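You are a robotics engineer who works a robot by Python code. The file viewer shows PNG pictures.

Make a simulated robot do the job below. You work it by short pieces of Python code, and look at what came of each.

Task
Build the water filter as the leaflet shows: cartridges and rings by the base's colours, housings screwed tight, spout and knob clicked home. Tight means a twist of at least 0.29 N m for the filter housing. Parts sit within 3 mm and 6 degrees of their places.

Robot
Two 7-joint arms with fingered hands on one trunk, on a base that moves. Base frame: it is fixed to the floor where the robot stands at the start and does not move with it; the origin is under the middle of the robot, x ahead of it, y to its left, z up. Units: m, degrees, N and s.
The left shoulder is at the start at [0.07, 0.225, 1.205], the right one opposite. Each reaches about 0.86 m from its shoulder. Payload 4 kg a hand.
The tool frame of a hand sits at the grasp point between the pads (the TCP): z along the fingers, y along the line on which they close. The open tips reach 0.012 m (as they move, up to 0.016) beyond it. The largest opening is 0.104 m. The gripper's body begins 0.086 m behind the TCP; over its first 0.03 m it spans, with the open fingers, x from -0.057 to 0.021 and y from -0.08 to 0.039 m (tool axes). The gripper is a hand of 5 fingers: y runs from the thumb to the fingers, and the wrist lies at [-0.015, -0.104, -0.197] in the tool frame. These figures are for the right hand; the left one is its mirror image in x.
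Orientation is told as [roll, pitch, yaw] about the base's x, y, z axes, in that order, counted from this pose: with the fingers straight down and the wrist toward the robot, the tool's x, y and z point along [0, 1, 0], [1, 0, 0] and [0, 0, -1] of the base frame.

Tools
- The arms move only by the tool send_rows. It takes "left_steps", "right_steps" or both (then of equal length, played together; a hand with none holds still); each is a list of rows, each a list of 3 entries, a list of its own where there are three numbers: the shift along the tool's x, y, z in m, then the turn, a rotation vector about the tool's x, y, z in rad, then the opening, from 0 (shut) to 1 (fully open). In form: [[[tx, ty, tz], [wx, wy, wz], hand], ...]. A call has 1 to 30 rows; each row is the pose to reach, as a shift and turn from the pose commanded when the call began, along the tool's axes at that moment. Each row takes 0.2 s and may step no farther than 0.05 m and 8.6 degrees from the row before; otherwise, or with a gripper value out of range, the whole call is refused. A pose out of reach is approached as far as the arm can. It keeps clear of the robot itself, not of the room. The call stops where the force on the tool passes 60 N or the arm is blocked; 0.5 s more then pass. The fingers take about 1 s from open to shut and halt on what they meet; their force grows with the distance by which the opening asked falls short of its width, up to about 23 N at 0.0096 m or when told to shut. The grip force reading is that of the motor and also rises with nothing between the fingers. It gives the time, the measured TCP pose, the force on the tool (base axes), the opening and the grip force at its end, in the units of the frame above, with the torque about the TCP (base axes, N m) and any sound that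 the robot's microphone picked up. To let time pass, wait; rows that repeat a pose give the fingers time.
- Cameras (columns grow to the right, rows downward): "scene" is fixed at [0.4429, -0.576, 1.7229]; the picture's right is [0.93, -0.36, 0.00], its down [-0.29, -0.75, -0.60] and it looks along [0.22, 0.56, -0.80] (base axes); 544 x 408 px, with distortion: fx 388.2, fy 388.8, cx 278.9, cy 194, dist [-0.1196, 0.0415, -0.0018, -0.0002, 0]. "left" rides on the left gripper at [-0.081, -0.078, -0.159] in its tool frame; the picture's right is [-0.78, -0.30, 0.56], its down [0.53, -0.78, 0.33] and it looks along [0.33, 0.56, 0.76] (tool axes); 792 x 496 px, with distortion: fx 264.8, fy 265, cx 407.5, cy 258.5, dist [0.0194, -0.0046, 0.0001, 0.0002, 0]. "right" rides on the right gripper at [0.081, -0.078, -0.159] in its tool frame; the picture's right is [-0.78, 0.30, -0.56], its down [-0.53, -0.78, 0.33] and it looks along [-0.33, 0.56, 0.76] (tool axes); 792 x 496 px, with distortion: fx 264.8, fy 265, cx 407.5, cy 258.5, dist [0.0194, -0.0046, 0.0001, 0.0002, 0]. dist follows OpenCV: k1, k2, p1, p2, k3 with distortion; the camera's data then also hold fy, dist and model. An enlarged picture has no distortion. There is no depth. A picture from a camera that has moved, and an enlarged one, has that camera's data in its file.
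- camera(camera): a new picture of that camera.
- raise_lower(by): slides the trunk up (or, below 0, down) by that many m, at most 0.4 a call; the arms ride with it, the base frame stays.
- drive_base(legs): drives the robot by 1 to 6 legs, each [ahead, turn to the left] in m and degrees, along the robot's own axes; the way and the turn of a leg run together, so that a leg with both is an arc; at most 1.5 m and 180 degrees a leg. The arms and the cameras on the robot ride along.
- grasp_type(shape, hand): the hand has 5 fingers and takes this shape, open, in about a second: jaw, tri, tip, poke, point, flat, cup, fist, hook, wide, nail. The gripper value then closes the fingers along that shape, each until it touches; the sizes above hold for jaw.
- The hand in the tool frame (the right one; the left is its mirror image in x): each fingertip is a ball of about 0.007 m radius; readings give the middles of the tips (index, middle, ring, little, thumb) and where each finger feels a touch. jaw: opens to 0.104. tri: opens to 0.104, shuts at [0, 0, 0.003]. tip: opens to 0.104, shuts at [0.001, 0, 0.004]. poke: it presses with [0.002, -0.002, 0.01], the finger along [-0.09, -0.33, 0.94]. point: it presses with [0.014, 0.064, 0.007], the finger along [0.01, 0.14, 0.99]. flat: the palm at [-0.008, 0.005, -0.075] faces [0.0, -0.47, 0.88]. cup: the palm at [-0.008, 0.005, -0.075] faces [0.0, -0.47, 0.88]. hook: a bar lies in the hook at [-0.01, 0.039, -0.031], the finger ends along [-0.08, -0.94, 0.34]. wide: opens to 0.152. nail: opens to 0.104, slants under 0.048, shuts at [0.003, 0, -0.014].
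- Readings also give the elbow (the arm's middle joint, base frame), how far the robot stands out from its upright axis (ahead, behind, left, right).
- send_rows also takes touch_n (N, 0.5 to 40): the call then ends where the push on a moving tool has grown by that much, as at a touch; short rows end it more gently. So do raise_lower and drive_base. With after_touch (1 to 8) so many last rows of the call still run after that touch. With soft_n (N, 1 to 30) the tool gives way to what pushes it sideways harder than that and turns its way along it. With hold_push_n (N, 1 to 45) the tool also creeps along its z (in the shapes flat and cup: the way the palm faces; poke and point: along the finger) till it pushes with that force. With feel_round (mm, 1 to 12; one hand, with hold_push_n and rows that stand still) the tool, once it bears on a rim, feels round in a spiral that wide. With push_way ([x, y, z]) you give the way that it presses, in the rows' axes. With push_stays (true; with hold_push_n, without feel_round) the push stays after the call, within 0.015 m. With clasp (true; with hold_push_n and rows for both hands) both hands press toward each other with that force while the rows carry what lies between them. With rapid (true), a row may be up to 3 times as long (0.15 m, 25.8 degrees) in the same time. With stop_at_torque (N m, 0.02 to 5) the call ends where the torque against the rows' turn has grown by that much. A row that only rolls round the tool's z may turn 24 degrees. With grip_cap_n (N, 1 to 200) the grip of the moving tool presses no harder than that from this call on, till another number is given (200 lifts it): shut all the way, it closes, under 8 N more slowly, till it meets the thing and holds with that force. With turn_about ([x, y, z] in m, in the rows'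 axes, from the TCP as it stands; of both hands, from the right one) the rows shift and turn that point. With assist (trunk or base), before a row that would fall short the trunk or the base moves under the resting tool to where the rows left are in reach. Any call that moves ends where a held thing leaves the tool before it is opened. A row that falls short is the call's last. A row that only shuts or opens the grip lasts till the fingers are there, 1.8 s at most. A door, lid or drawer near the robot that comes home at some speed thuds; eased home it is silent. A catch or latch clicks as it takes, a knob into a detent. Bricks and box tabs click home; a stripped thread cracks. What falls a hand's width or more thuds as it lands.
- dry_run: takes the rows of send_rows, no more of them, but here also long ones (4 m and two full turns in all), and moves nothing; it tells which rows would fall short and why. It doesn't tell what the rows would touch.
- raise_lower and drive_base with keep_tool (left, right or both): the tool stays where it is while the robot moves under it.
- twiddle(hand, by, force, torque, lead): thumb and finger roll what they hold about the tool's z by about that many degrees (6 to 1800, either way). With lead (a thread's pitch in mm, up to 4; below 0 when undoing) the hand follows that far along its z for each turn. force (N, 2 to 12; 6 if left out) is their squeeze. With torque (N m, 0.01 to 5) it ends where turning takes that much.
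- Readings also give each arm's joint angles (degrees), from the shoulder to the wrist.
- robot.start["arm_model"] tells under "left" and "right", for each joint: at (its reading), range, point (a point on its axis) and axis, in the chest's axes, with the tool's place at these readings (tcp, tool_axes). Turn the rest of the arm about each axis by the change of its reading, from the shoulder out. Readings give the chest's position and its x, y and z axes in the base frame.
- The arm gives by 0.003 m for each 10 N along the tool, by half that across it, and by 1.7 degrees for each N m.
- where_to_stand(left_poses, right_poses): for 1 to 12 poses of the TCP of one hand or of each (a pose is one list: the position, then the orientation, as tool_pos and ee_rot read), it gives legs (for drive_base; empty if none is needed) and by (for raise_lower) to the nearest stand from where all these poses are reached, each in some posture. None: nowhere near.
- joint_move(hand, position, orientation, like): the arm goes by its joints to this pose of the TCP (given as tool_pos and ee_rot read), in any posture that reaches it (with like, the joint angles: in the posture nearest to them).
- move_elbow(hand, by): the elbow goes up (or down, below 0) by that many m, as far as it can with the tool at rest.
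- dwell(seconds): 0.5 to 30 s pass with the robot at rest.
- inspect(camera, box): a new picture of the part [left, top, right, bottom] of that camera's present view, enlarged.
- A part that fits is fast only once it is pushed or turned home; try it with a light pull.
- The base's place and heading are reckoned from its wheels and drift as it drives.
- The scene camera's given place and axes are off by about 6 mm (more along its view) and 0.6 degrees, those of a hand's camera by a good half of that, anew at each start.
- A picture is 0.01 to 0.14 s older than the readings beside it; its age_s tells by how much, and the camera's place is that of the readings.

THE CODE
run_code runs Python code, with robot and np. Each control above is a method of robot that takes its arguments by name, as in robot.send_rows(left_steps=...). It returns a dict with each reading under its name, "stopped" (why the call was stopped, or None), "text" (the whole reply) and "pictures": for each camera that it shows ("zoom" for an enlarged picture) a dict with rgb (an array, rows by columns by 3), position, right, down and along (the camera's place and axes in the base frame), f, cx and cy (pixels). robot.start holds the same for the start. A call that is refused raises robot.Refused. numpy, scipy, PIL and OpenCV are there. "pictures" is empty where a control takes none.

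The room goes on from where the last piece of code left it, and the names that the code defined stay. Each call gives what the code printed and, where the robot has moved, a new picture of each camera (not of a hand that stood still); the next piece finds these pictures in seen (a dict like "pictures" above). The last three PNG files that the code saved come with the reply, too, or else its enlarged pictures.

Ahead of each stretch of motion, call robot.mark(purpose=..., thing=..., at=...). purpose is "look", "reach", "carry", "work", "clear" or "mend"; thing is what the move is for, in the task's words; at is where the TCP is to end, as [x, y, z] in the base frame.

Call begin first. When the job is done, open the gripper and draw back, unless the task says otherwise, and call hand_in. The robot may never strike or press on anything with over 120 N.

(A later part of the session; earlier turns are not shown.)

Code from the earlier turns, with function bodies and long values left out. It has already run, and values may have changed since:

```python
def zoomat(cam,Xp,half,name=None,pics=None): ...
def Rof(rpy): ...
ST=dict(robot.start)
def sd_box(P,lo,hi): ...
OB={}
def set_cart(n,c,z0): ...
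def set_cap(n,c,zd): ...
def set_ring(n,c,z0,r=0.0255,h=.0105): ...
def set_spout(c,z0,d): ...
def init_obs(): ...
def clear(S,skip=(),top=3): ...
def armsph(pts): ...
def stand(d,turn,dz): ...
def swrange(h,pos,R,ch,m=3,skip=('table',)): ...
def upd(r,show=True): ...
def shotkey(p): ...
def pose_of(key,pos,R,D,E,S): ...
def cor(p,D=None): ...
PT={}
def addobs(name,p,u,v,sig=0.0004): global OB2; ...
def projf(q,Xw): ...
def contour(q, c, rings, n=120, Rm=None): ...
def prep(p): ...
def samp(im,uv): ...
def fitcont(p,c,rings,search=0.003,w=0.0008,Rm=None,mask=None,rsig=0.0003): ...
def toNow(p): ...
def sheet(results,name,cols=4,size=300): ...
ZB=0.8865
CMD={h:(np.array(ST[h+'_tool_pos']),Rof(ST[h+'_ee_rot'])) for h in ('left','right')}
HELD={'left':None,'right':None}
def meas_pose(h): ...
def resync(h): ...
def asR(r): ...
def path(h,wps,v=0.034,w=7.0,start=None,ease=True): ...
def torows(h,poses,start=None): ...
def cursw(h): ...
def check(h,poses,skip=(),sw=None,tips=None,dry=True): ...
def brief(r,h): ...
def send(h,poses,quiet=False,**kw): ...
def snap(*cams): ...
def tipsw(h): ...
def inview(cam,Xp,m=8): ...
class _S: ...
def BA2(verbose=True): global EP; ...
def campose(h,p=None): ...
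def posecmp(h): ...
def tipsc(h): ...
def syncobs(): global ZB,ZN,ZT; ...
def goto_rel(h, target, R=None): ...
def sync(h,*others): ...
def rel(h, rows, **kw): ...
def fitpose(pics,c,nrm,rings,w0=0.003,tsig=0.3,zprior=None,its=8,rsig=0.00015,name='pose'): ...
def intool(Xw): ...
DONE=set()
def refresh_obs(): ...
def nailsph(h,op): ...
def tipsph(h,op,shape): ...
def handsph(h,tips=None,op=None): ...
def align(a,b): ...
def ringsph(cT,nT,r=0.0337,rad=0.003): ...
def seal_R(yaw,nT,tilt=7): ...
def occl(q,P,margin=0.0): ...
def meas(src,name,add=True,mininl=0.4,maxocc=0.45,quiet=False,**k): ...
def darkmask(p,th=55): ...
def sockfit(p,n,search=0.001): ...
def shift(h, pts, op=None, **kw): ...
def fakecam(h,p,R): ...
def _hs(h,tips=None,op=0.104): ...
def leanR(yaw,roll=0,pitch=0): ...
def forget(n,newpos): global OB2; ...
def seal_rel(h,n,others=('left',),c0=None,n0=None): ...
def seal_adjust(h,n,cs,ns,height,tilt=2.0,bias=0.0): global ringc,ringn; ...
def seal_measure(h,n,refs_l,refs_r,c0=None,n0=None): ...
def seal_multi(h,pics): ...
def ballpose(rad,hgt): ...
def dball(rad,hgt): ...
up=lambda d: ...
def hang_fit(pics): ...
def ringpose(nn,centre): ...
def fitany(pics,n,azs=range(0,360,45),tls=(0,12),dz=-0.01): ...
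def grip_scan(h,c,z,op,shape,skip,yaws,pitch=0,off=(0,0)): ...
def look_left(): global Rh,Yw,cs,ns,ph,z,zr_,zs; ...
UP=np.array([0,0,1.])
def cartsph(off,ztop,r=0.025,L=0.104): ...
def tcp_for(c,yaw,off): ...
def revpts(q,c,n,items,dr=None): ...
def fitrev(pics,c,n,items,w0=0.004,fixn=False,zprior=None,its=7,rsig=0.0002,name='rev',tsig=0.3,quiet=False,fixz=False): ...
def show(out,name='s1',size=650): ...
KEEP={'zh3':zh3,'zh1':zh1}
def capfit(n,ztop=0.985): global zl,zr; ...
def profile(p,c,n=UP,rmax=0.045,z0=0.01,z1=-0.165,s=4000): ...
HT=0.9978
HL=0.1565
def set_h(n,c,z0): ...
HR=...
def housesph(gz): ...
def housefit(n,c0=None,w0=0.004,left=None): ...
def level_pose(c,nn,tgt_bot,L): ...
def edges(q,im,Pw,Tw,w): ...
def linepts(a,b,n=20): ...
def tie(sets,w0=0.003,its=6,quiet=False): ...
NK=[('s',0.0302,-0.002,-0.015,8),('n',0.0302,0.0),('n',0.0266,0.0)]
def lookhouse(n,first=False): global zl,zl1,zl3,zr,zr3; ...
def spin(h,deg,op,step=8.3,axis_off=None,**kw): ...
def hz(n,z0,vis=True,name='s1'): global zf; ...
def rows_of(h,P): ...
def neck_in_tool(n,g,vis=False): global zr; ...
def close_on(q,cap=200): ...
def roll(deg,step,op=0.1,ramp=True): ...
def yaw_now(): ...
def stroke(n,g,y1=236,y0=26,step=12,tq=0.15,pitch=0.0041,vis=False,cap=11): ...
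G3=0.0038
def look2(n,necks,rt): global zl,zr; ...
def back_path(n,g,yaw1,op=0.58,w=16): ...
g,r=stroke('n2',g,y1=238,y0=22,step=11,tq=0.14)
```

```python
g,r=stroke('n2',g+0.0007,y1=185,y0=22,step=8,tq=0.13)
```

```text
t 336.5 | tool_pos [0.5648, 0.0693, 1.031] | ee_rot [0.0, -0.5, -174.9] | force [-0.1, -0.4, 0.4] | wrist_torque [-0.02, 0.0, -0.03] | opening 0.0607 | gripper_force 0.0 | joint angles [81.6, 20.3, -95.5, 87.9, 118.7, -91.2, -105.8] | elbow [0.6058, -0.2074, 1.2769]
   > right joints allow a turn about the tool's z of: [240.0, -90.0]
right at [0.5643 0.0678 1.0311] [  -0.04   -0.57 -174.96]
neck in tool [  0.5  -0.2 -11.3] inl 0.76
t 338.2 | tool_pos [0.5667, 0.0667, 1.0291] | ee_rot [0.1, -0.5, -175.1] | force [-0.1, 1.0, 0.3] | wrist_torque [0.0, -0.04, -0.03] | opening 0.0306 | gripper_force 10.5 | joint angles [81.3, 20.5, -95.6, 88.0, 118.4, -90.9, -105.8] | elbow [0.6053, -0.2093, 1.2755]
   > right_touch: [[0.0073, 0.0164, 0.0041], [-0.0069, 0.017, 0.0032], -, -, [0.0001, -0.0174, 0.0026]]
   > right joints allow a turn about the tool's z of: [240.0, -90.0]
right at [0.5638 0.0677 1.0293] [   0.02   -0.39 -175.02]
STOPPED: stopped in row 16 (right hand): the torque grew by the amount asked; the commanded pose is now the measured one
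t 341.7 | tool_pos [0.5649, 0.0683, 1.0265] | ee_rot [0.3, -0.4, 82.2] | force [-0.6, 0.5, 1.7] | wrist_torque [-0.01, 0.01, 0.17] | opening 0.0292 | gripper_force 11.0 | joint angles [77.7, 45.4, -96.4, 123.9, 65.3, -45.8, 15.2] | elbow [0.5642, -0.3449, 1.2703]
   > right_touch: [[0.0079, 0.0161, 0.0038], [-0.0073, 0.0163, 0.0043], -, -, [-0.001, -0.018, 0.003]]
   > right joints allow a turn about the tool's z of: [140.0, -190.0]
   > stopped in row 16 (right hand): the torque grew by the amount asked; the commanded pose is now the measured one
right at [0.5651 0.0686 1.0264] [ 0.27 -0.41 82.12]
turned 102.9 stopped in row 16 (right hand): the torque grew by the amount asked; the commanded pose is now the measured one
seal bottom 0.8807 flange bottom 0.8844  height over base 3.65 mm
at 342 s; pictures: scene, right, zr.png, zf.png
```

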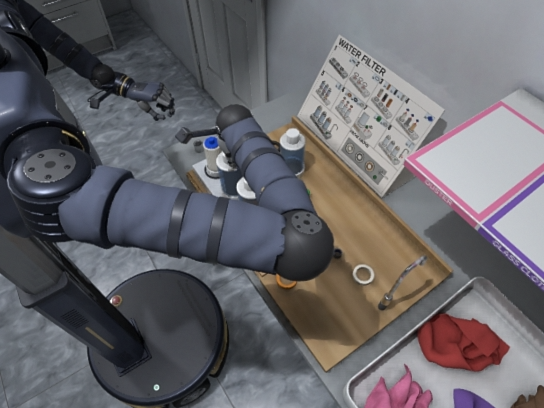

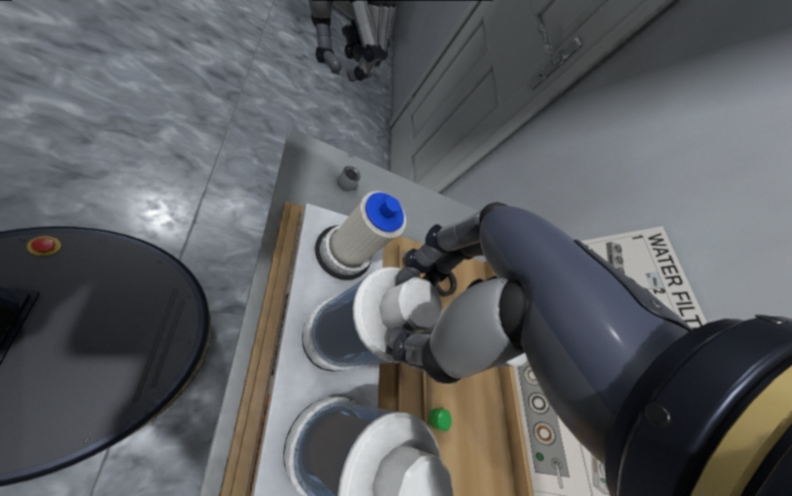

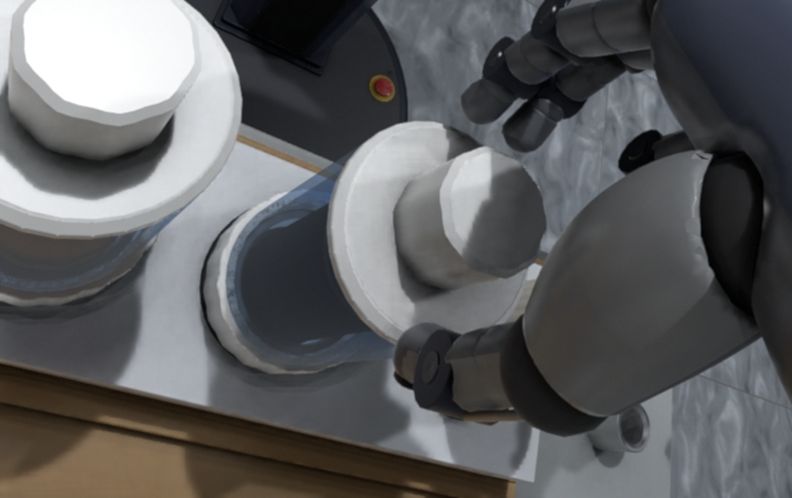

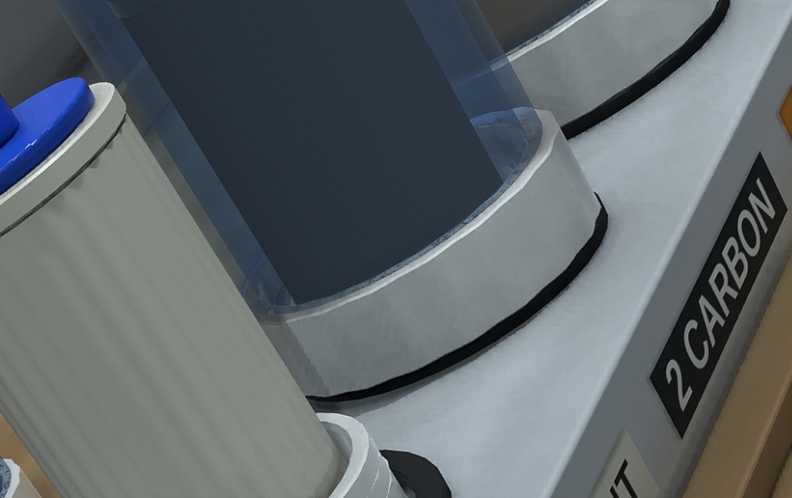

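```python
ya=yaw_now()
rows=[[[0,0,0],[0,0,0],0.0]]+roll(12,1.5,op=0.0,ramp=False)
r=rel('right',rows,grip_cap_n=200,stop_at_torque=0.26)
print('turned',ya-yaw_now(),ST['right_wrist_torque'],[k for k in r if k not in ST or 'sound' in k])
print([l for l in r['text'].split('\n') if not l.startswith(('left','right','chest','trunk','robot','stands'))])
```

```text
STOPPED: stopped in row 8 (right hand): the torque grew by the amount asked; the commanded pose is now the measured one
t 344.2 | tool_pos [0.565, 0.0687, 1.0269] | ee_rot [0.5, -0.2, 74.8] | force [-2.2, -0.3, 0.0] | wrist_torque [0.05, 0.04, 0.39] | opening 0.0245 | gripper_force 23.0 | joint angles [75.6, 45.1, -94.7, 126.1, 57.2, -49.7, 27.2] | elbow [0.5625, -0.3447, 1.2635]
   > right_touch: [[0.0073, 0.0148, 0.0038], [-0.0081, 0.0171, 0.0041], -, -, [-0.0026, -0.0177, 0.0021]]
   > right joints allow a turn about the tool's z of: [130.0, -200.0]
   > stopped in row 8 (right hand): the torque grew by the amount asked; the commanded pose is now the measured one
right at [0.5638 0.0689 1.0266] [ 0.31 -0.17 74.95]
turned 7.173557397319016 [0.05, 0.04, 0.39] []
['t: 344.2', 'stopped in row 8 (right hand): the torque grew by the amount asked; the commanded pose is now the measured one']
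at 344 s; pictures: scene, right
```

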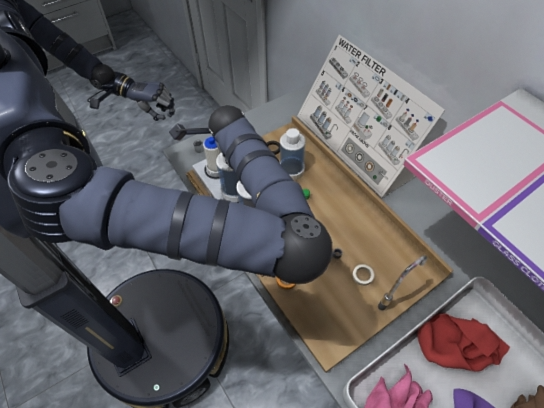

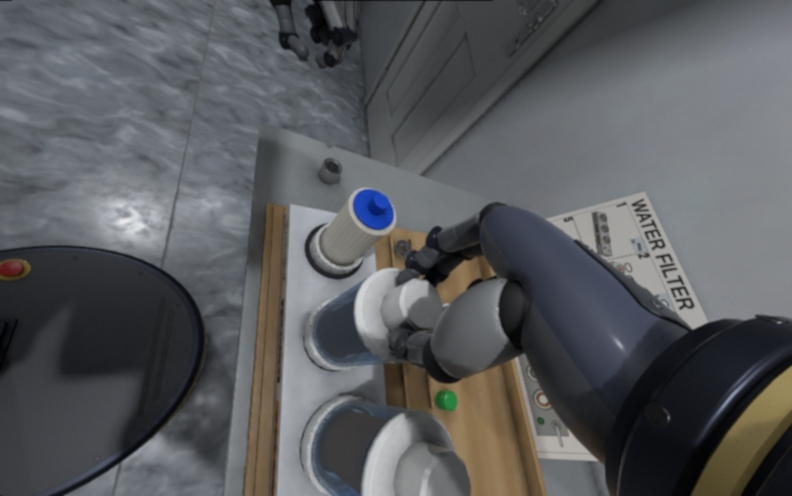

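```python
set_h('H2',PT['n2'],ZB+G3)
p0=CMD['right'][0].copy(); ch=PT['h1']
Pa=[(p0,CMD['right'][1],0.56)]
Pb=path('right',[([p0[0]+0.002,p0[1],1.063],75,0.56),([0.64,0.088,1.065],78,0.56),([ch[0]-0.02,ch[1]-0.004,1.04],82,0.56),([ch[0],ch[1],1.015],84,0.56),([ch[0],ch[1],0.988],84,0.56)],v=0.034)
Pb=[(p,R,0.56) for p,R,o in Pb]
check('right',Pa+Pb,skip=())
```

```text
12 rows; clearance: [('hand', 'H2', 0.0015, 0, 39), ('hand', 'h1', 0.0053, 11, 39), ('hand', 'cap2', 0.0269, 0, 39), ('hand', 'H3', 0.0286, 0, 32), ('arm', 'shelf', 0.1231, 9, 10), ('arm', 'H3', 0.1411, 0, 14)]
end q [ 75.  28. -91.  75.  98. -46. -31.]
dry: every row is in reach
right fingertips at the last pose, as now bent (base frame): [[0.747, 0.13, 0.984], [0.765, 0.129, 0.984], [0.778, 0.103, 1.053], [0.79, 0.1, 1.058], [0.753, 0.088, 0.985]]
at 344 s; pictures: scene
```

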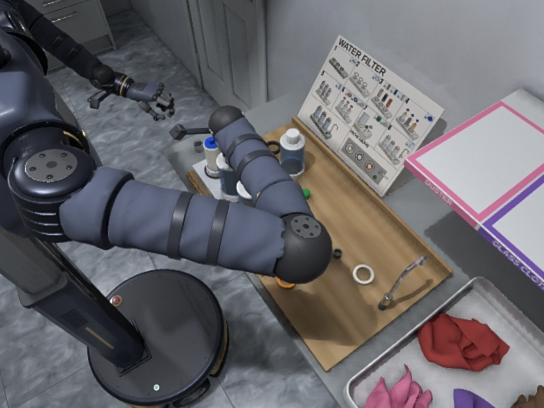

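```python
robot.mark(purpose='clear',thing='housing on socket 2',at=[float(p0[0]),float(p0[1]),1.063])
send('right',Pa,quiet=True)
robot.mark(purpose='reach',thing='housing for socket 1',at=[float(ch[0]),float(ch[1]),0.986])
r=send('right',Pb)
sync('right','left')
zr=zoomat('right',ch-[0,0,0.06],0.09,'zr')
cc,nn,out=fitrev([zr],ch,UP,HR,0.004,fixn=True,zprior=(HT,0.0003)); show(out)
pos,R=campose('right'); q=R.T@(cc-pos); print(q)
KEEP['collarA']=zoomat('right',PT['collar'],0.035,'zc')
KEEP['bringA']=zoomat('right',PT['bring'],0.04,None)
```

```text
t 348.6 | tool_pos [0.7549, 0.1087, 0.9875] | ee_rot [0.4, 0.0, 83.3] | force [0.5, 0.2, 0.6] | wrist_torque [-0.01, 0.0, 0.02] | opening 0.0581 | gripper_force 0.2 | joint angles [73.2, 28.0, -87.8, 74.7, 95.8, -47.5, -31.0] | elbow [0.5943, -0.2534, 1.2376]
   > right joints allow a turn about the tool's z of: [180.0, -60.0]
   cmd [0.7523 0.1127 0.988 ] [ 0.  0. 84.]
right at [0.7536 0.1104 0.9867] [ 0.32 -0.07 83.28]
rev c [0.7512 0.1145 0.9976] n [0. 0. 1.] tilt 0.0 inl [np.float64(0.69)] dr [[0.24, 0.24, 0.3, 0.11, -0.46, -0.05]]
[ 0.0028  0.0038 -0.0109]
at 349 s; pictures: scene, right, zr.png, s1.png, zc.png
```

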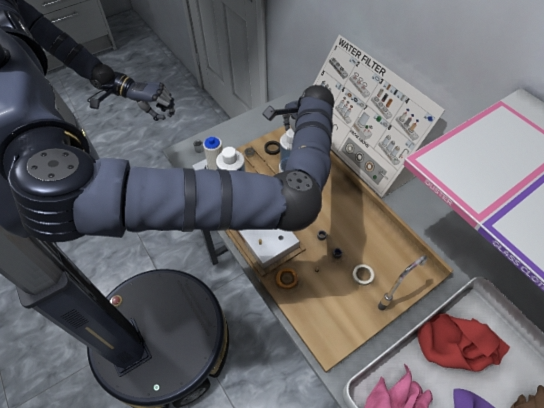

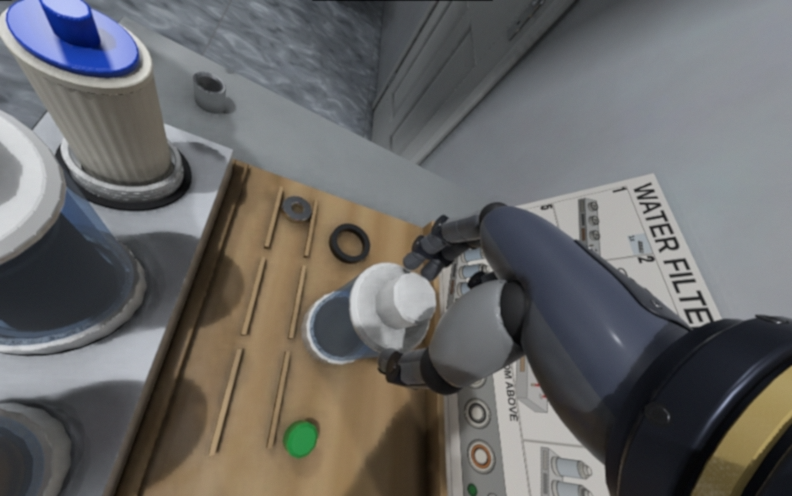

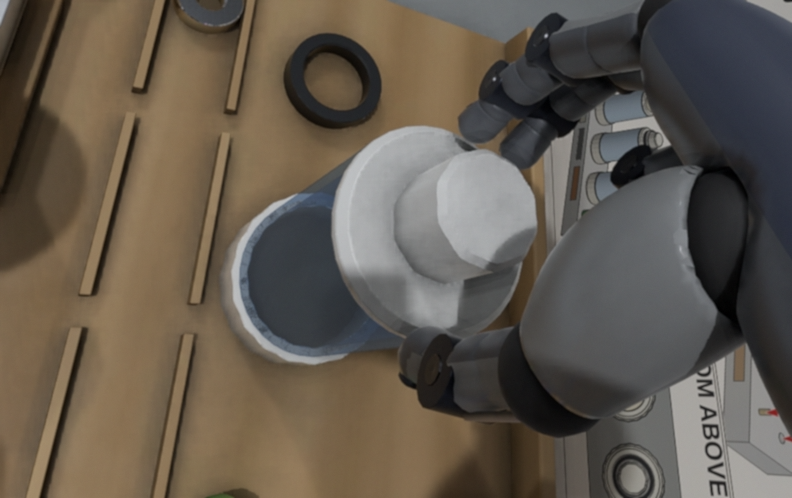

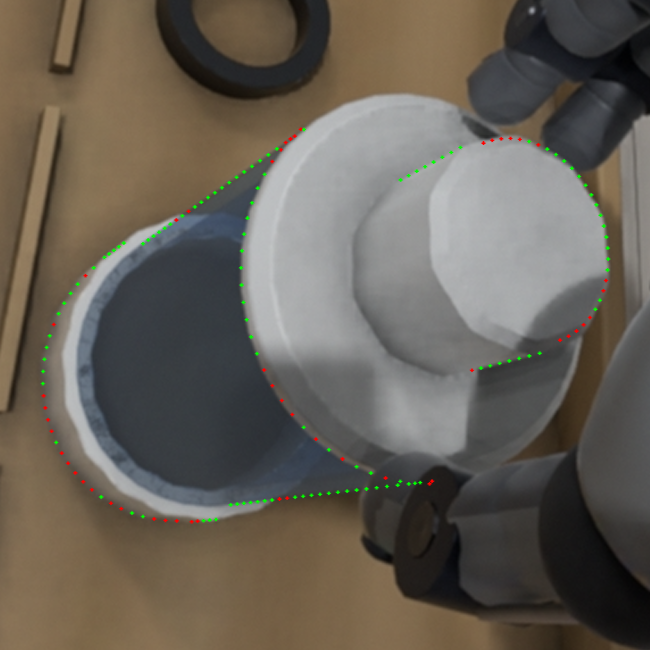

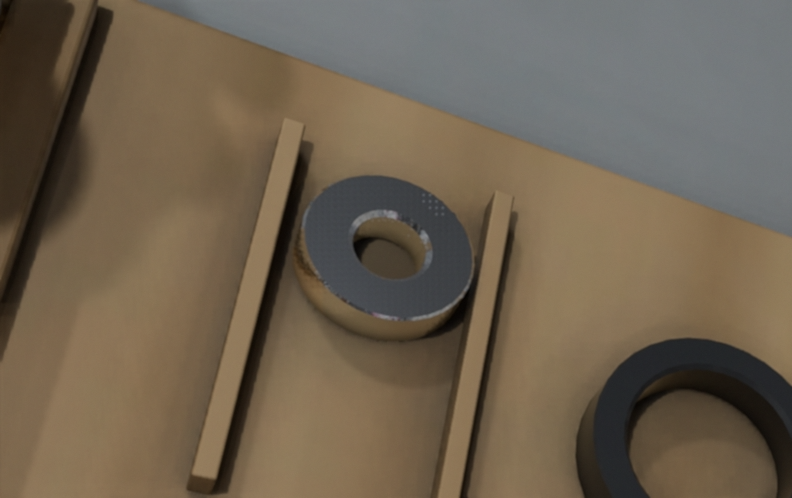

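```python
r=close_on(q,20)
zr=zoomat('right',cc-[0,0,0.06],0.09,None)
c_,nn,out=fitrev([zr],cc,UP,HR,0.002,zprior=(HT,0.0003),tsig=0.05)
pos,R=campose('right'); print(R.T@(c_-pos),R.T@nn)
gz=float((R.T@(c_-pos))[2]); HELD['right']=housesph(gz); n1=PT['n1']
p0=CMD['right'][0].copy(); zh=1.0035+0.012+gz+HL
P=path('right',[([p0[0]-0.002,p0[1],1.02],84,0.1),([0.715,0.135,1.11],104,0.1),([0.63,0.165,1.168],138,0.1),([n1[0]+0.015,n1[1],1.168],160,0.1),([n1[0],n1[1],zh],164,0.1)],v=0.03,w=7.0)
check('right',P,skip=('h1',))
```

```text
t 350.5 | tool_pos [0.7516, 0.1131, 0.9845] | ee_rot [0.4, 0.0, 83.3] | force [-0.6, 0.7, 0.0] | wrist_torque [0.02, 0.0, 0.0] | opening 0.0297 | gripper_force 13.9 | joint angles [73.0, 27.4, -88.1, 74.8, 95.0, -47.0, -30.1] | elbow [0.5921, -0.2503, 1.2383]
   > right_touch: [[0.0058, 0.0158, 0.0047], [-0.0088, 0.0172, 0.0034], -, -, [-0.001, -0.0168, 0.0029]]
   > right joints allow a turn about the tool's z of: [180.0, -60.0]
right at [0.7504 0.1141 0.9846] [ 0.33 -0.03 83.1 ]
rev c [0.7515 0.1145 0.9985] n [-0.0024 -0.0001  1.    ] tilt 0.1 inl [np.float64(0.63)] dr [[-0.12, 0.39, 0.03, 0.37, -0.09, 0.19]]
[-0.001   0.0006 -0.0139] [ 0.0081  0.0002 -1.    ]
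15 rows; clearance: [('held', 'table', 0.0083, 0, 10), ('held', 'cap1', 0.0135, 14, 3), ('held', 'H2', 0.0284, 14, 15), ('held', 'white', 0.0318, 14, 14), ('held', 'rb', 0.0424, 0, 6), ('held', 'knob', 0.0518, 0, 13)]
end q [ 90.  11. -85.  85. 125. -87. -77.]
dry: every row is in reach
right fingertips at the last pose, as now bent (base frame): [[0.521, 0.163, 1.155], [0.524, 0.181, 1.156], [0.556, 0.188, 1.22], [0.559, 0.198, 1.226], [0.564, 0.16, 1.156]]
at 350 s; pictures: scene, right, 1007_zoom.png
```

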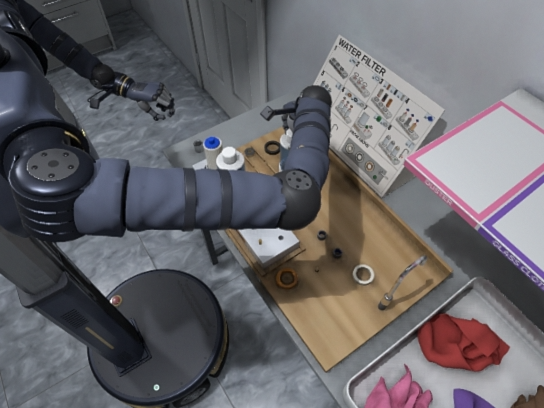

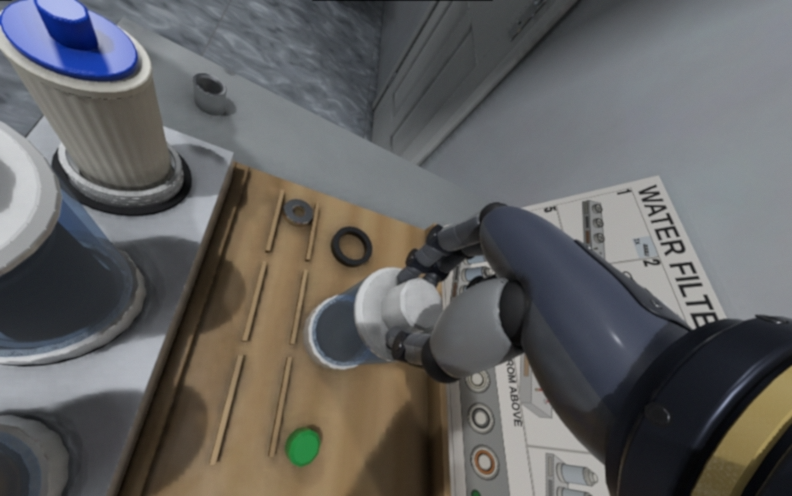

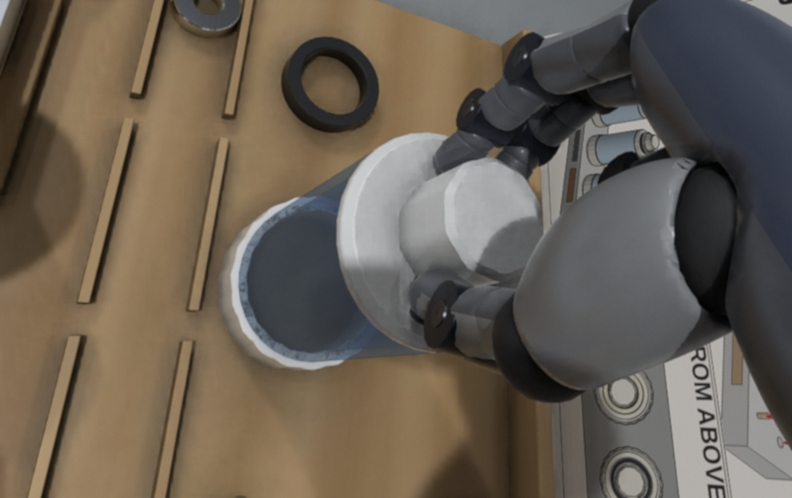

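```python
robot.mark(purpose='carry',thing='housing for socket 1',at=[float(n1[0]),float(n1[1]),1.04])
r=send('right',P)
OB.pop('h1',None)
sync('right','left')
zl1=zoomat('left',PT['n1']+[0,0,-0.005],0.05,None)
tie([(zl1,[(PT['n1'],NK)])])
zl=zoomat('left',[n1[0],n1[1],1.05],0.10,'zl'); zr=zoomat('right',[n1[0],n1[1],1.03],0.11,'zr')
cc,nn,bot=housefit('n1')
```

```text
t 354.0 | tool_pos [0.5399, 0.1643, 1.159] | ee_rot [-0.1, 0.0, 164.2] | force [-0.7, 0.3, -1.3] | wrist_torque [0.0, -0.02, 0.03] | opening 0.0284 | gripper_force 19.9 | joint angles [84.9, 10.9, -77.9, 85.8, 120.0, -90.9, -73.5] | elbow [0.6077, -0.1527, 1.3039]
   > right_touch: [[0.006, 0.0164, 0.0044], [-0.008, 0.0167, 0.0032], -, -, [-0.0006, -0.017, 0.0035]]
   > right joints allow a turn about the tool's z of: [230.0, -110.0]
   cmd [0.5419 0.1665 1.1581] [  0.   0. 164.]
right at [0.5395 0.166  1.1583] [ -0.23  -0.03 164.2 ]
tie [ 0.59  0.31  0.16 -0.13 -0.72  1.21] [0.92]
housing c [0.539  0.1675 1.1717] n [-0.0087  0.0035  1.    ] tilt 0.5 inl [np.float64(0.93), np.float64(0.55)] dr [[0.2, 0.15, 0.04], [-0.23, 0.35, 0.0, -0.03, -0.52, 0.1]]
bottom [0.5403 0.167  1.0152] d(mm) [ -1.5719   0.4862 115.2096] top d [-2.9268  1.0369] in tool [-0.0013  0.0009 -0.0135] [-0.0051  0.0098 -0.9999]
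at 354 s; pictures: scene, right, zl.png, zr.png, s1.png
```

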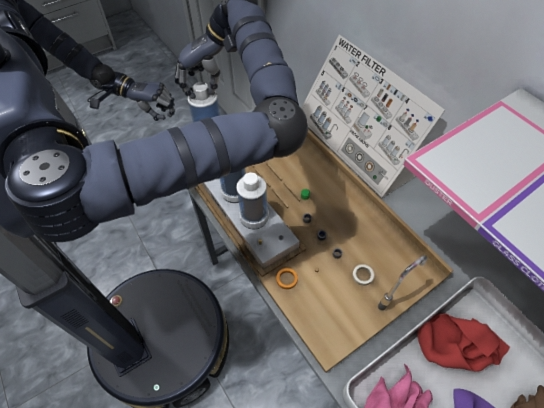

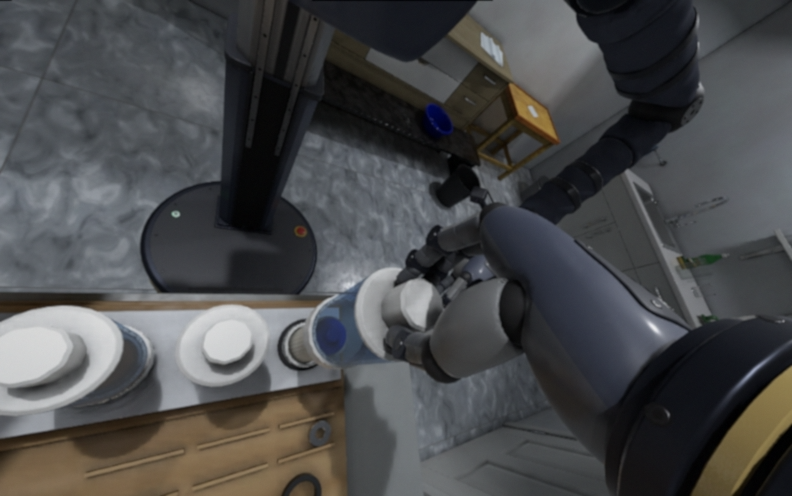

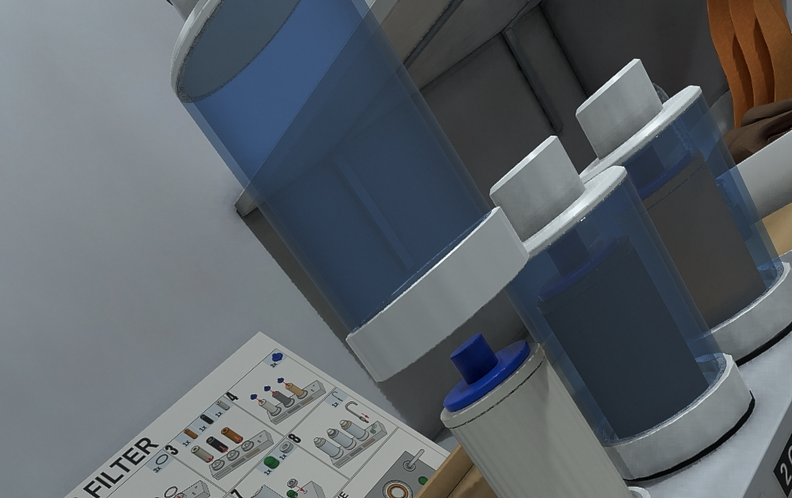

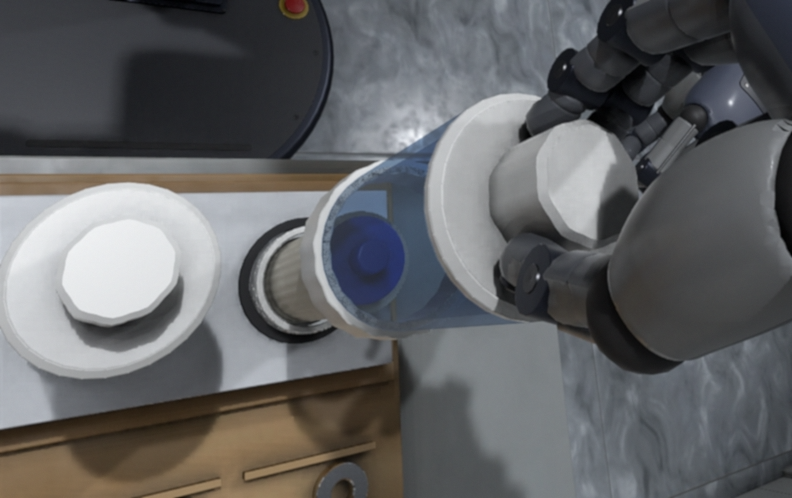

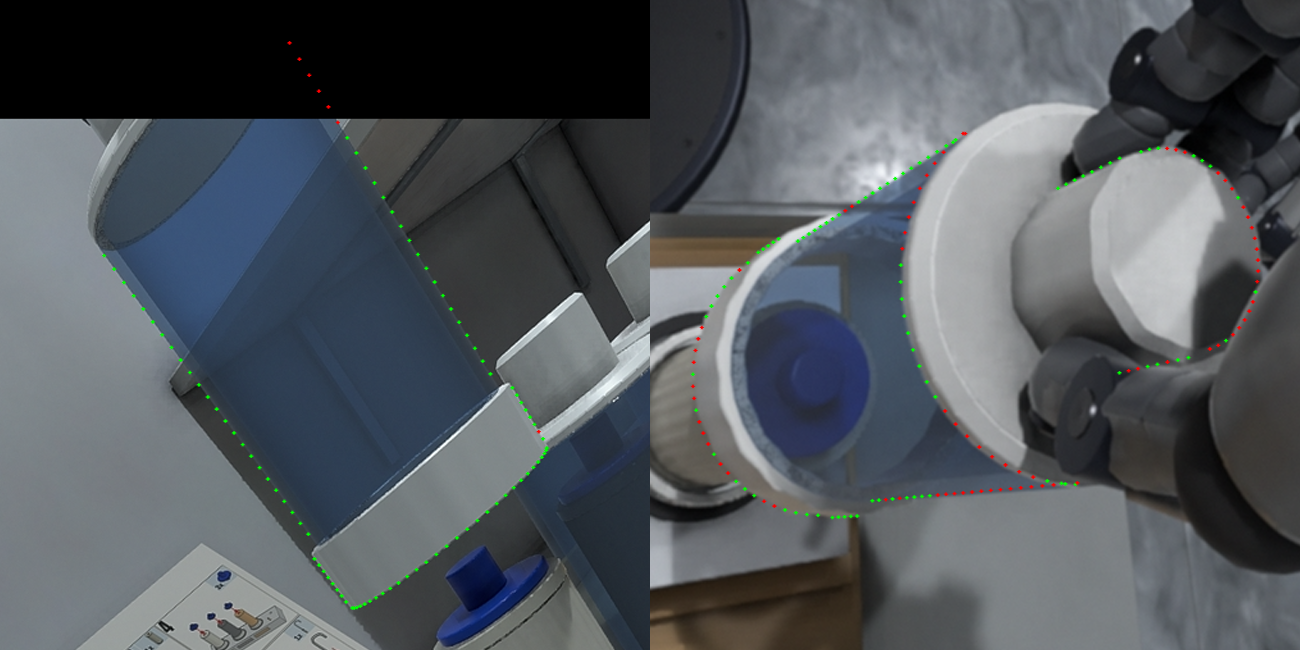

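```python
CMD['right']=campose('right')
pa,Ra=level_pose(cc,nn,[n1[0],n1[1],1.006],HL); pb,Rb=level_pose(cc,nn,[n1[0]-0.0018,n1[1]+0.0004,0.909],HL)
P=path('right',[(pa,Ra,0.1),(pa-[0,0,0.02],Ra,0.1),(pb,Rb,0.1)],v=0.016)
P=[(p,R_,0.1) for p,R_,o in P]
t=robot.dry_run(right_steps=rows_of('right',P))['text']; assert t.startswith('every row'),t
r=send('right',P)
top2=PT['n2']*[1,1,0]+[0,0,0.880+G3+HL]; top3=PT['n3']*[1,1,0]+[0,0,0.880+G3+HL]
def look1():
    global zl,zr
    sync('right','left'); c=PT['n1']
    zl1=zoomat('left',PT['n1']+[0,0,-0.005],0.05,None); zl2=zoomat('left',top2-[0,0,0.03],0.05,None)
    o=tie([(zl1,[(PT['n1'],[('s',0.0302,-0.007,-0.015,8)])]),(zl2,[(top2,[('s',0.0347,-0.036,-0.07,10),('n',0.035,-0.032),('s',0.0176,-0.004,-0.024,8)])])])
    o+=tie([(zoomat('right',top2-[0,0,0.03],0.045,None),[(top2,[('a',0.035,-0.030)])]),(zoomat('right',PT['collar'],0.03,None),[(PT['collar'],[('a',0.015,0.0)])])])
    show(o,'s2',380)
    zl=zoomat('left',[c[0],c[1],0.96],0.10,'zl'); zr=zoomat('right',[c[0],c[1],0.95],0.09,None)
    return housefit('n1',w0=0.003)
cc,nn,bot=look1()
```

```text
t 356.1 | tool_pos [0.545, 0.1655, 1.0526] | ee_rot [-0.1, -0.5, 164.0] | force [0.1, -0.5, -1.8] | wrist_torque [0.0, 0.02, 0.02] | opening 0.0284 | gripper_force 20.2 | joint angles [76.3, 11.1, -84.6, 83.1, 113.1, -84.5, -81.2] | elbow [0.6009, -0.1523, 1.2484]
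   > right_touch: [[0.0057, 0.0155, 0.0046], [-0.0083, 0.0166, 0.0029], -, -, [-0.0018, -0.0169, 0.0024]]
   > right joints allow a turn about the tool's z of: [220.0, -110.0]
   cmd [0.5405 0.1655 1.052 ] [ -0.29  -0.56 164.2 ]
right at [0.5437 0.1684 1.0522] [ -0.26  -0.33 164.12]
tie [ 0.62  0.1   0.39 -0.01 -1.28  0.88] [0.81, 0.68]
tie [-0.4  -0.59 -0.47 -2.12 -0.62 -1.71] [0.84, 0.41]
housing c [0.544  0.1685 1.0659] n [-0.0007 -0.0017  1.    ] tilt 0.1 inl [np.float64(0.9), np.float64(0.73)] dr [[0.3, 0.15, 0.1], [0.01, 0.55, -0.33, -0.07, -0.51, -0.14]]
bottom [0.5441 0.1688 0.9094] d(mm) [2.2183 2.3005 9.3744] top d [2.1018 2.0312] in tool [-0.0002 -0.0001 -0.0137] [-0.0026  0.0059 -1.    ]
at 356 s; pictures: scene, right, s2.png, zl.png, s1.png
```

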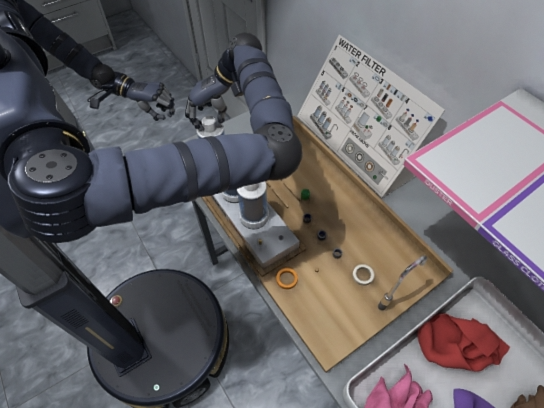

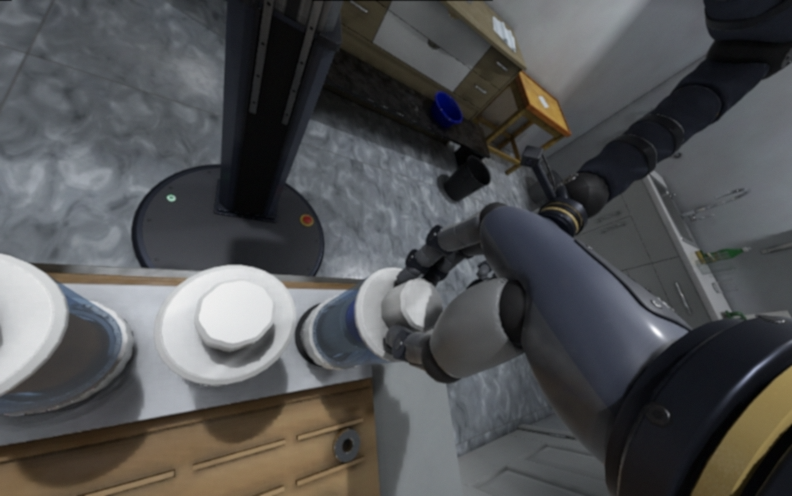

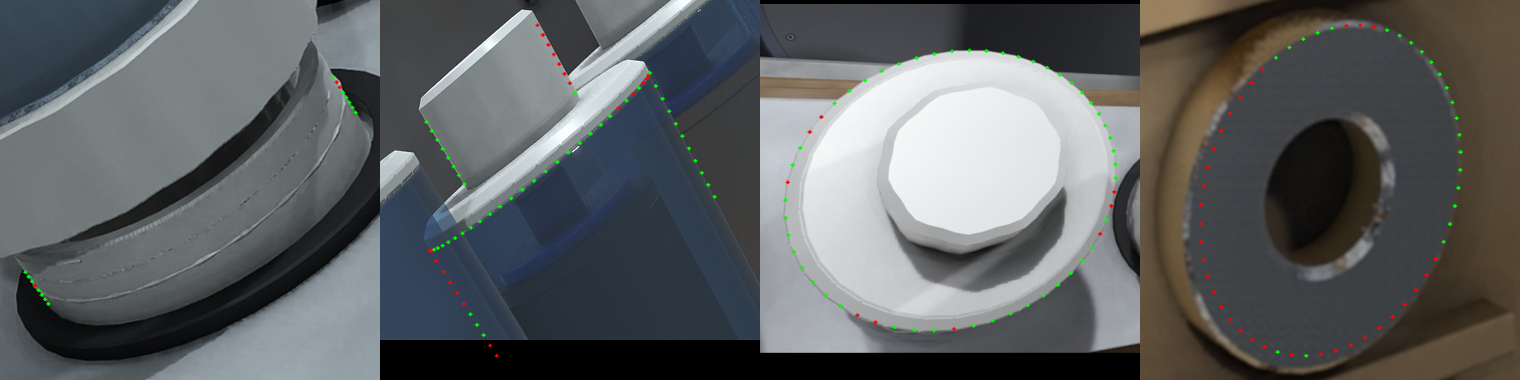

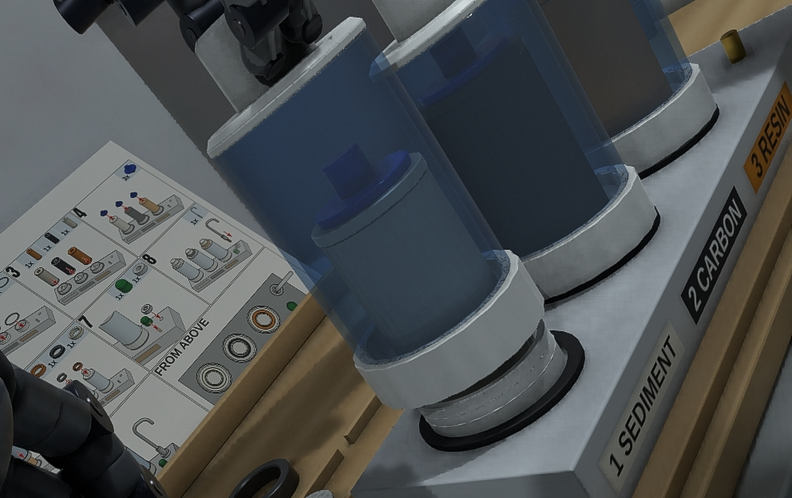

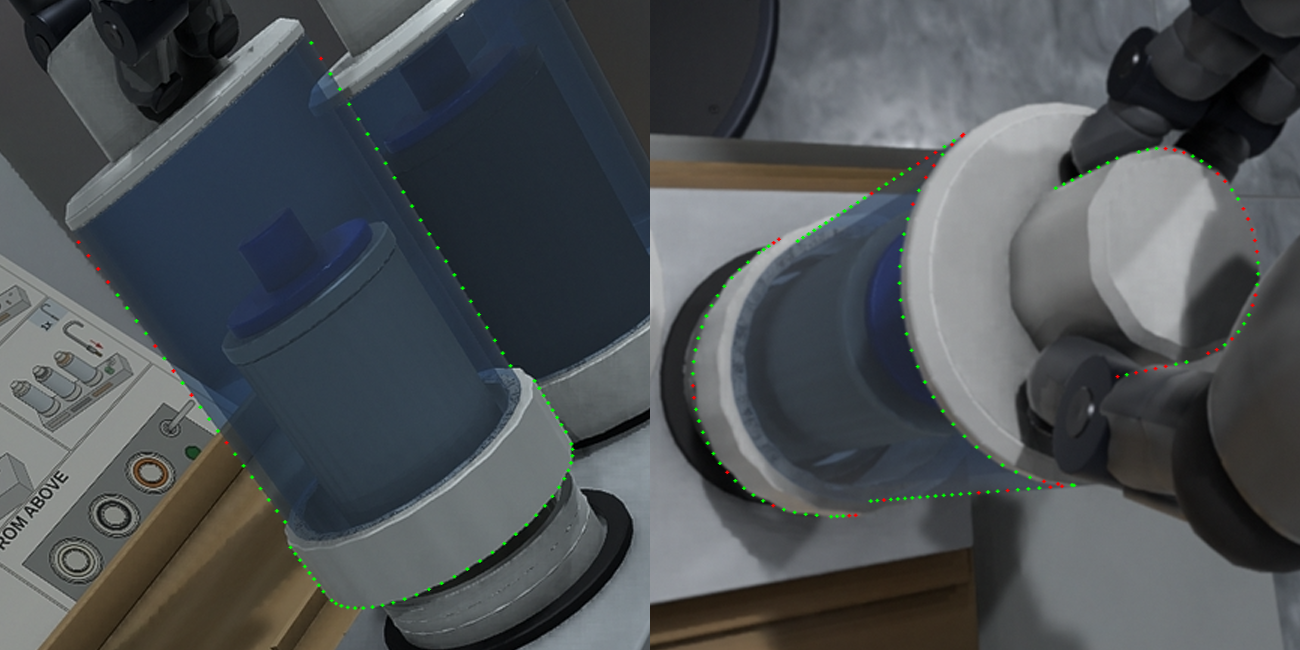

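```python
CMD['right']=campose('right')
pa,Ra=level_pose(cc,nn,[n1[0],n1[1],0.906],HL)
P=[(pa-[0,0,z],Ra,0.1) for z in (0,0.003,0.005,0.007,0.009,0.011,0.013,0.016,0.019)]
r=send('right',P,touch_n=4)
def look1():
    global zl,zr
    sync('right','left'); c=PT['n1']
    zl1=zoomat('left',PT['n1']+[0,0,-0.005],0.05,None); zl2=zoomat('left',top2-[0,0,0.03],0.05,None)
    o=tie([(zl1,[(PT['n1'],[('s',0.0302,-0.010,-0.016,8)])]),(zl2,[(top2,[('s',0.0347,-0.036,-0.07,10),('n',0.035,-0.032),('s',0.0176,-0.004,-0.024,8)])])])
    o+=tie([(zoomat('right',top2-[0,0,0.03],0.045,None),[(top2,[('a',0.035,-0.030)])])])
    zl=zoomat('left',[c[0],c[1],0.96],0.10,'zl'); zr=zoomat('right',[c[0],c[1],0.95],0.09,None)
    return housefit('n1',w0=0.003)
cc,nn,bot=look1()
```

```text
STOPPED: stopped in row 6 (right hand): the force on the tool changed by as much as was asked; the commanded pose now lies on the row's line, as far along as the tool got
t 357.9 | tool_pos [0.5426, 0.1636, 1.0399] | ee_rot [-0.1, -0.5, 164.0] | force [1.7, 0.0, -2.0] | wrist_torque [-0.02, 0.0, -0.03] | opening 0.028 | gripper_force 19.9 | joint angles [75.0, 11.6, -85.0, 83.7, 112.0, -83.7, -81.6] | elbow [0.5982, -0.1588, 1.2418]
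   > right_touch: [[0.007, 0.0149, 0.0047], [-0.0084, 0.0167, 0.0031], -, -, [0.0, -0.0169, 0.0018]]
   > right joints allow a turn about the tool's z of: [220.0, -110.0]
   > stopped in row 6 (right hand): the force on the tool changed by as much as was asked; the commanded pose now lies on the row's line, as far along as the tool got
   cmd [0.5426 0.1636 1.0399] [ -0.1  -0.5 164. ]
right at [0.5416 0.1644 1.0395] [ -0.28  -0.41 164.08]
tie [ 0.11 -0.13 -0.04  0.06  0.21  0.16] [0.25, 0.53]
tie [ 0.08 -0.04 -0.41 -0.02 -0.26  0.  ] [0.91]
housing c [0.5421 0.1662 1.0531] n [-0.0015 -0.0035  1.    ] tilt 0.2 inl [np.float64(0.87), np.float64(0.73)] dr [[0.24, 0.27, -0.1], [0.12, 0.32, 0.05, 0.21, 0.01, 0.14]]
bottom [0.5424 0.1667 0.8966] d(mm) [ 0.4601  0.2387 -3.4668] top d [ 0.2229 -0.3112] in tool [-0.0019  0.0001 -0.0136] [-0.0011  0.0077 -1.    ]
at 358 s; pictures: scene, right, zl.png, s1.png
```

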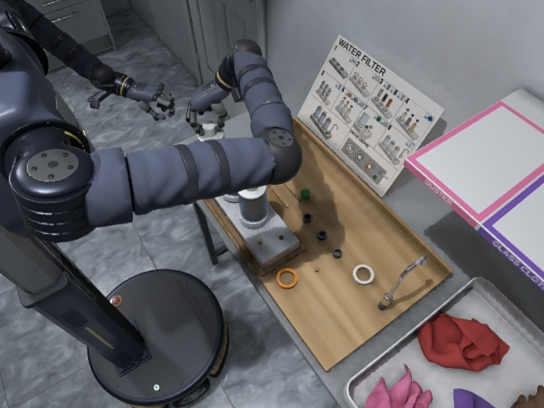

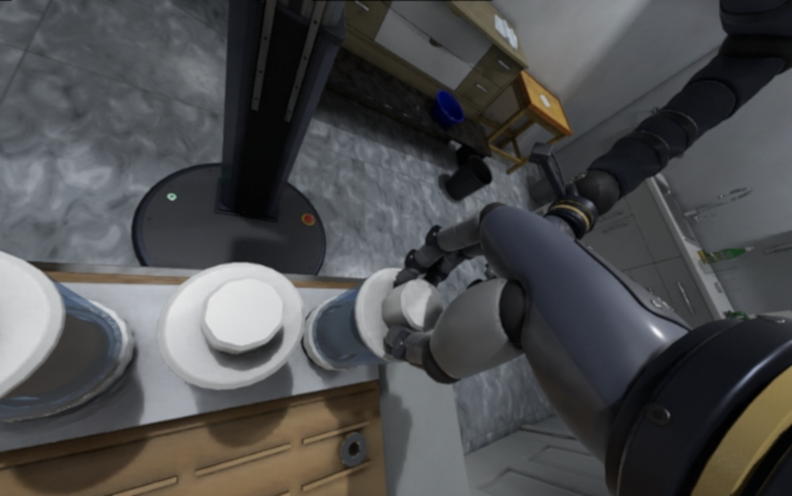

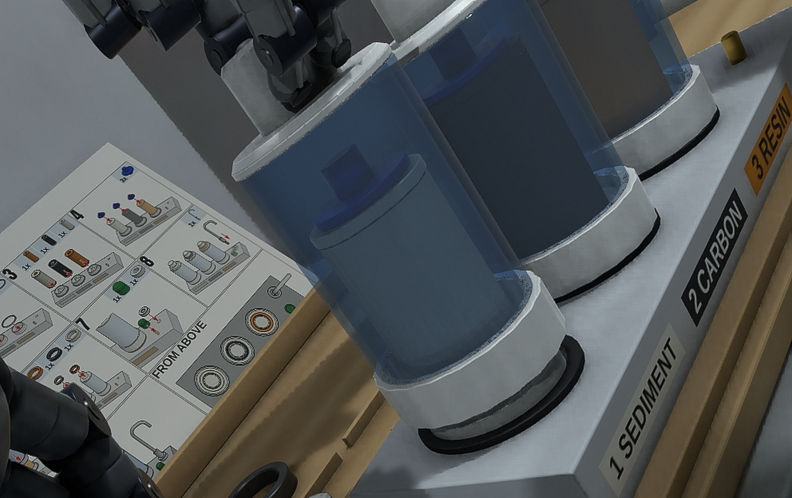

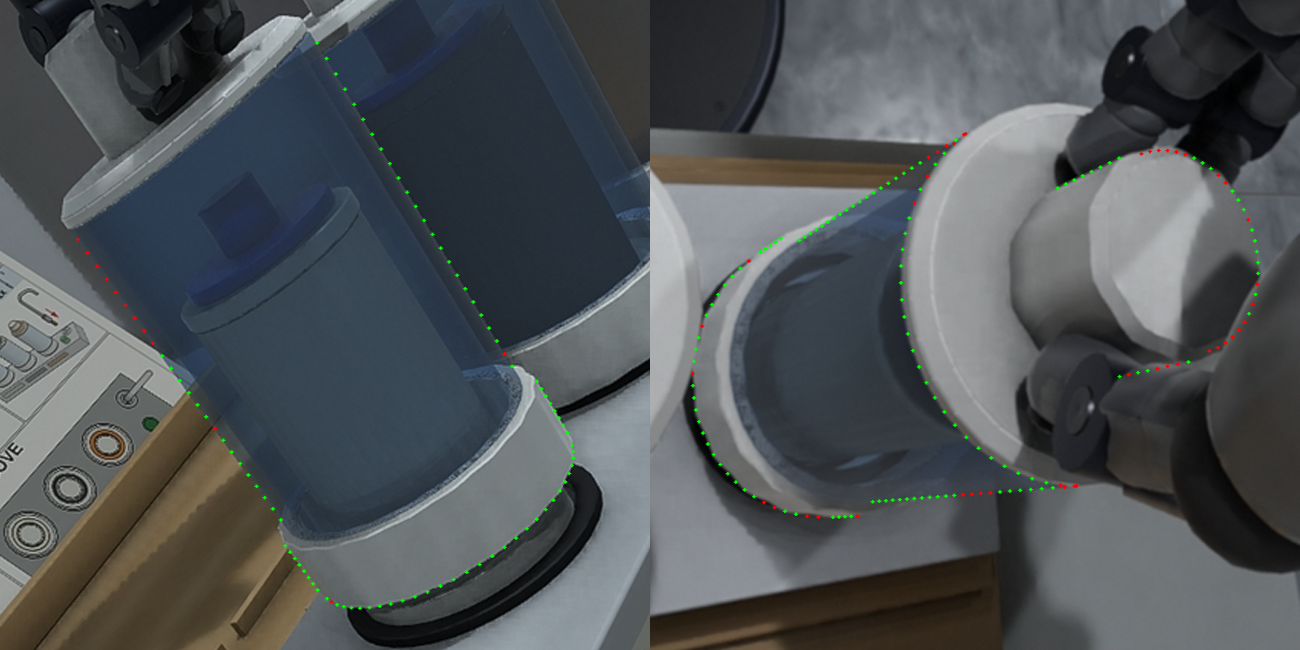

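```python
HELD['right']=None
set_h('H1',PT['n1'],0.8967); DONE.add('H1')
CMD['right']=campose('right'); pos,R=CMD['right']
check('right',[(pos-[0,0,0.012],Rof([0,0,y]),0.58) for y in range(16,244,12)],skip=('H1','white','cap1'),dry=False)
ya=yaw_now(); rows=spin('right',ya-18,0.1,axis_off=R@np.array([-0.0013,0,0]))
t=robot.dry_run(right_steps=rows)['text']; assert t.startswith('every row'),t
robot.mark(purpose='work',thing='housing on socket 1',at=[float(n1[0]),float(n1[1]),1.03])
r=rel('right',rows,hold_push_n=4,stop_at_torque=0.2)
print('turned',ya-yaw_now()); TOT=ya-yaw_now()
g=hz('n1',0.8945)
```

```text
19 rows; clearance: [('hand', 'H2', 0.0197, 7, 32), ('hand', 'cap2', 0.0458, 7, 32), ('hand', 'black', 0.0467, 7, 32), ('hand', 'otherarm', 0.1184, 9, 0), ('arm', 'H3', 0.1358, 0, 9), ('arm', 'H2', 0.1414, 6, 14)]
end q [  75.   -7.  -88.   69.   99. -117. -137.]
t 362.0 | tool_pos [0.5406, 0.1679, 1.0371] | ee_rot [-0.1, -0.5, 18.0] | force [0.5, 4.6, 2.4] | wrist_torque [0.02, -0.02, 0.04] | opening 0.0277 | gripper_force 20.1 | joint angles [60.8, 10.1, -83.6, 119.6, 25.9, -107.2, 88.7] | elbow [0.5678, -0.1586, 1.1643]
   > right_touch: [[0.006, 0.017, 0.004], [-0.0085, 0.0176, 0.0045], -, -, [-0.0003, -0.0171, 0.0022]]
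   > right joints allow a turn about the tool's z of: [70.0, -260.0]
right at [0.5408 0.1676 1.0374] [-0.16 -0.52 17.98]
turned 146.09407399799775
seal bottom 0.8806 flange bottom 0.8952  height over base 14.57 mm
at 362 s; pictures: scene, right, zf.png, s1.png
```

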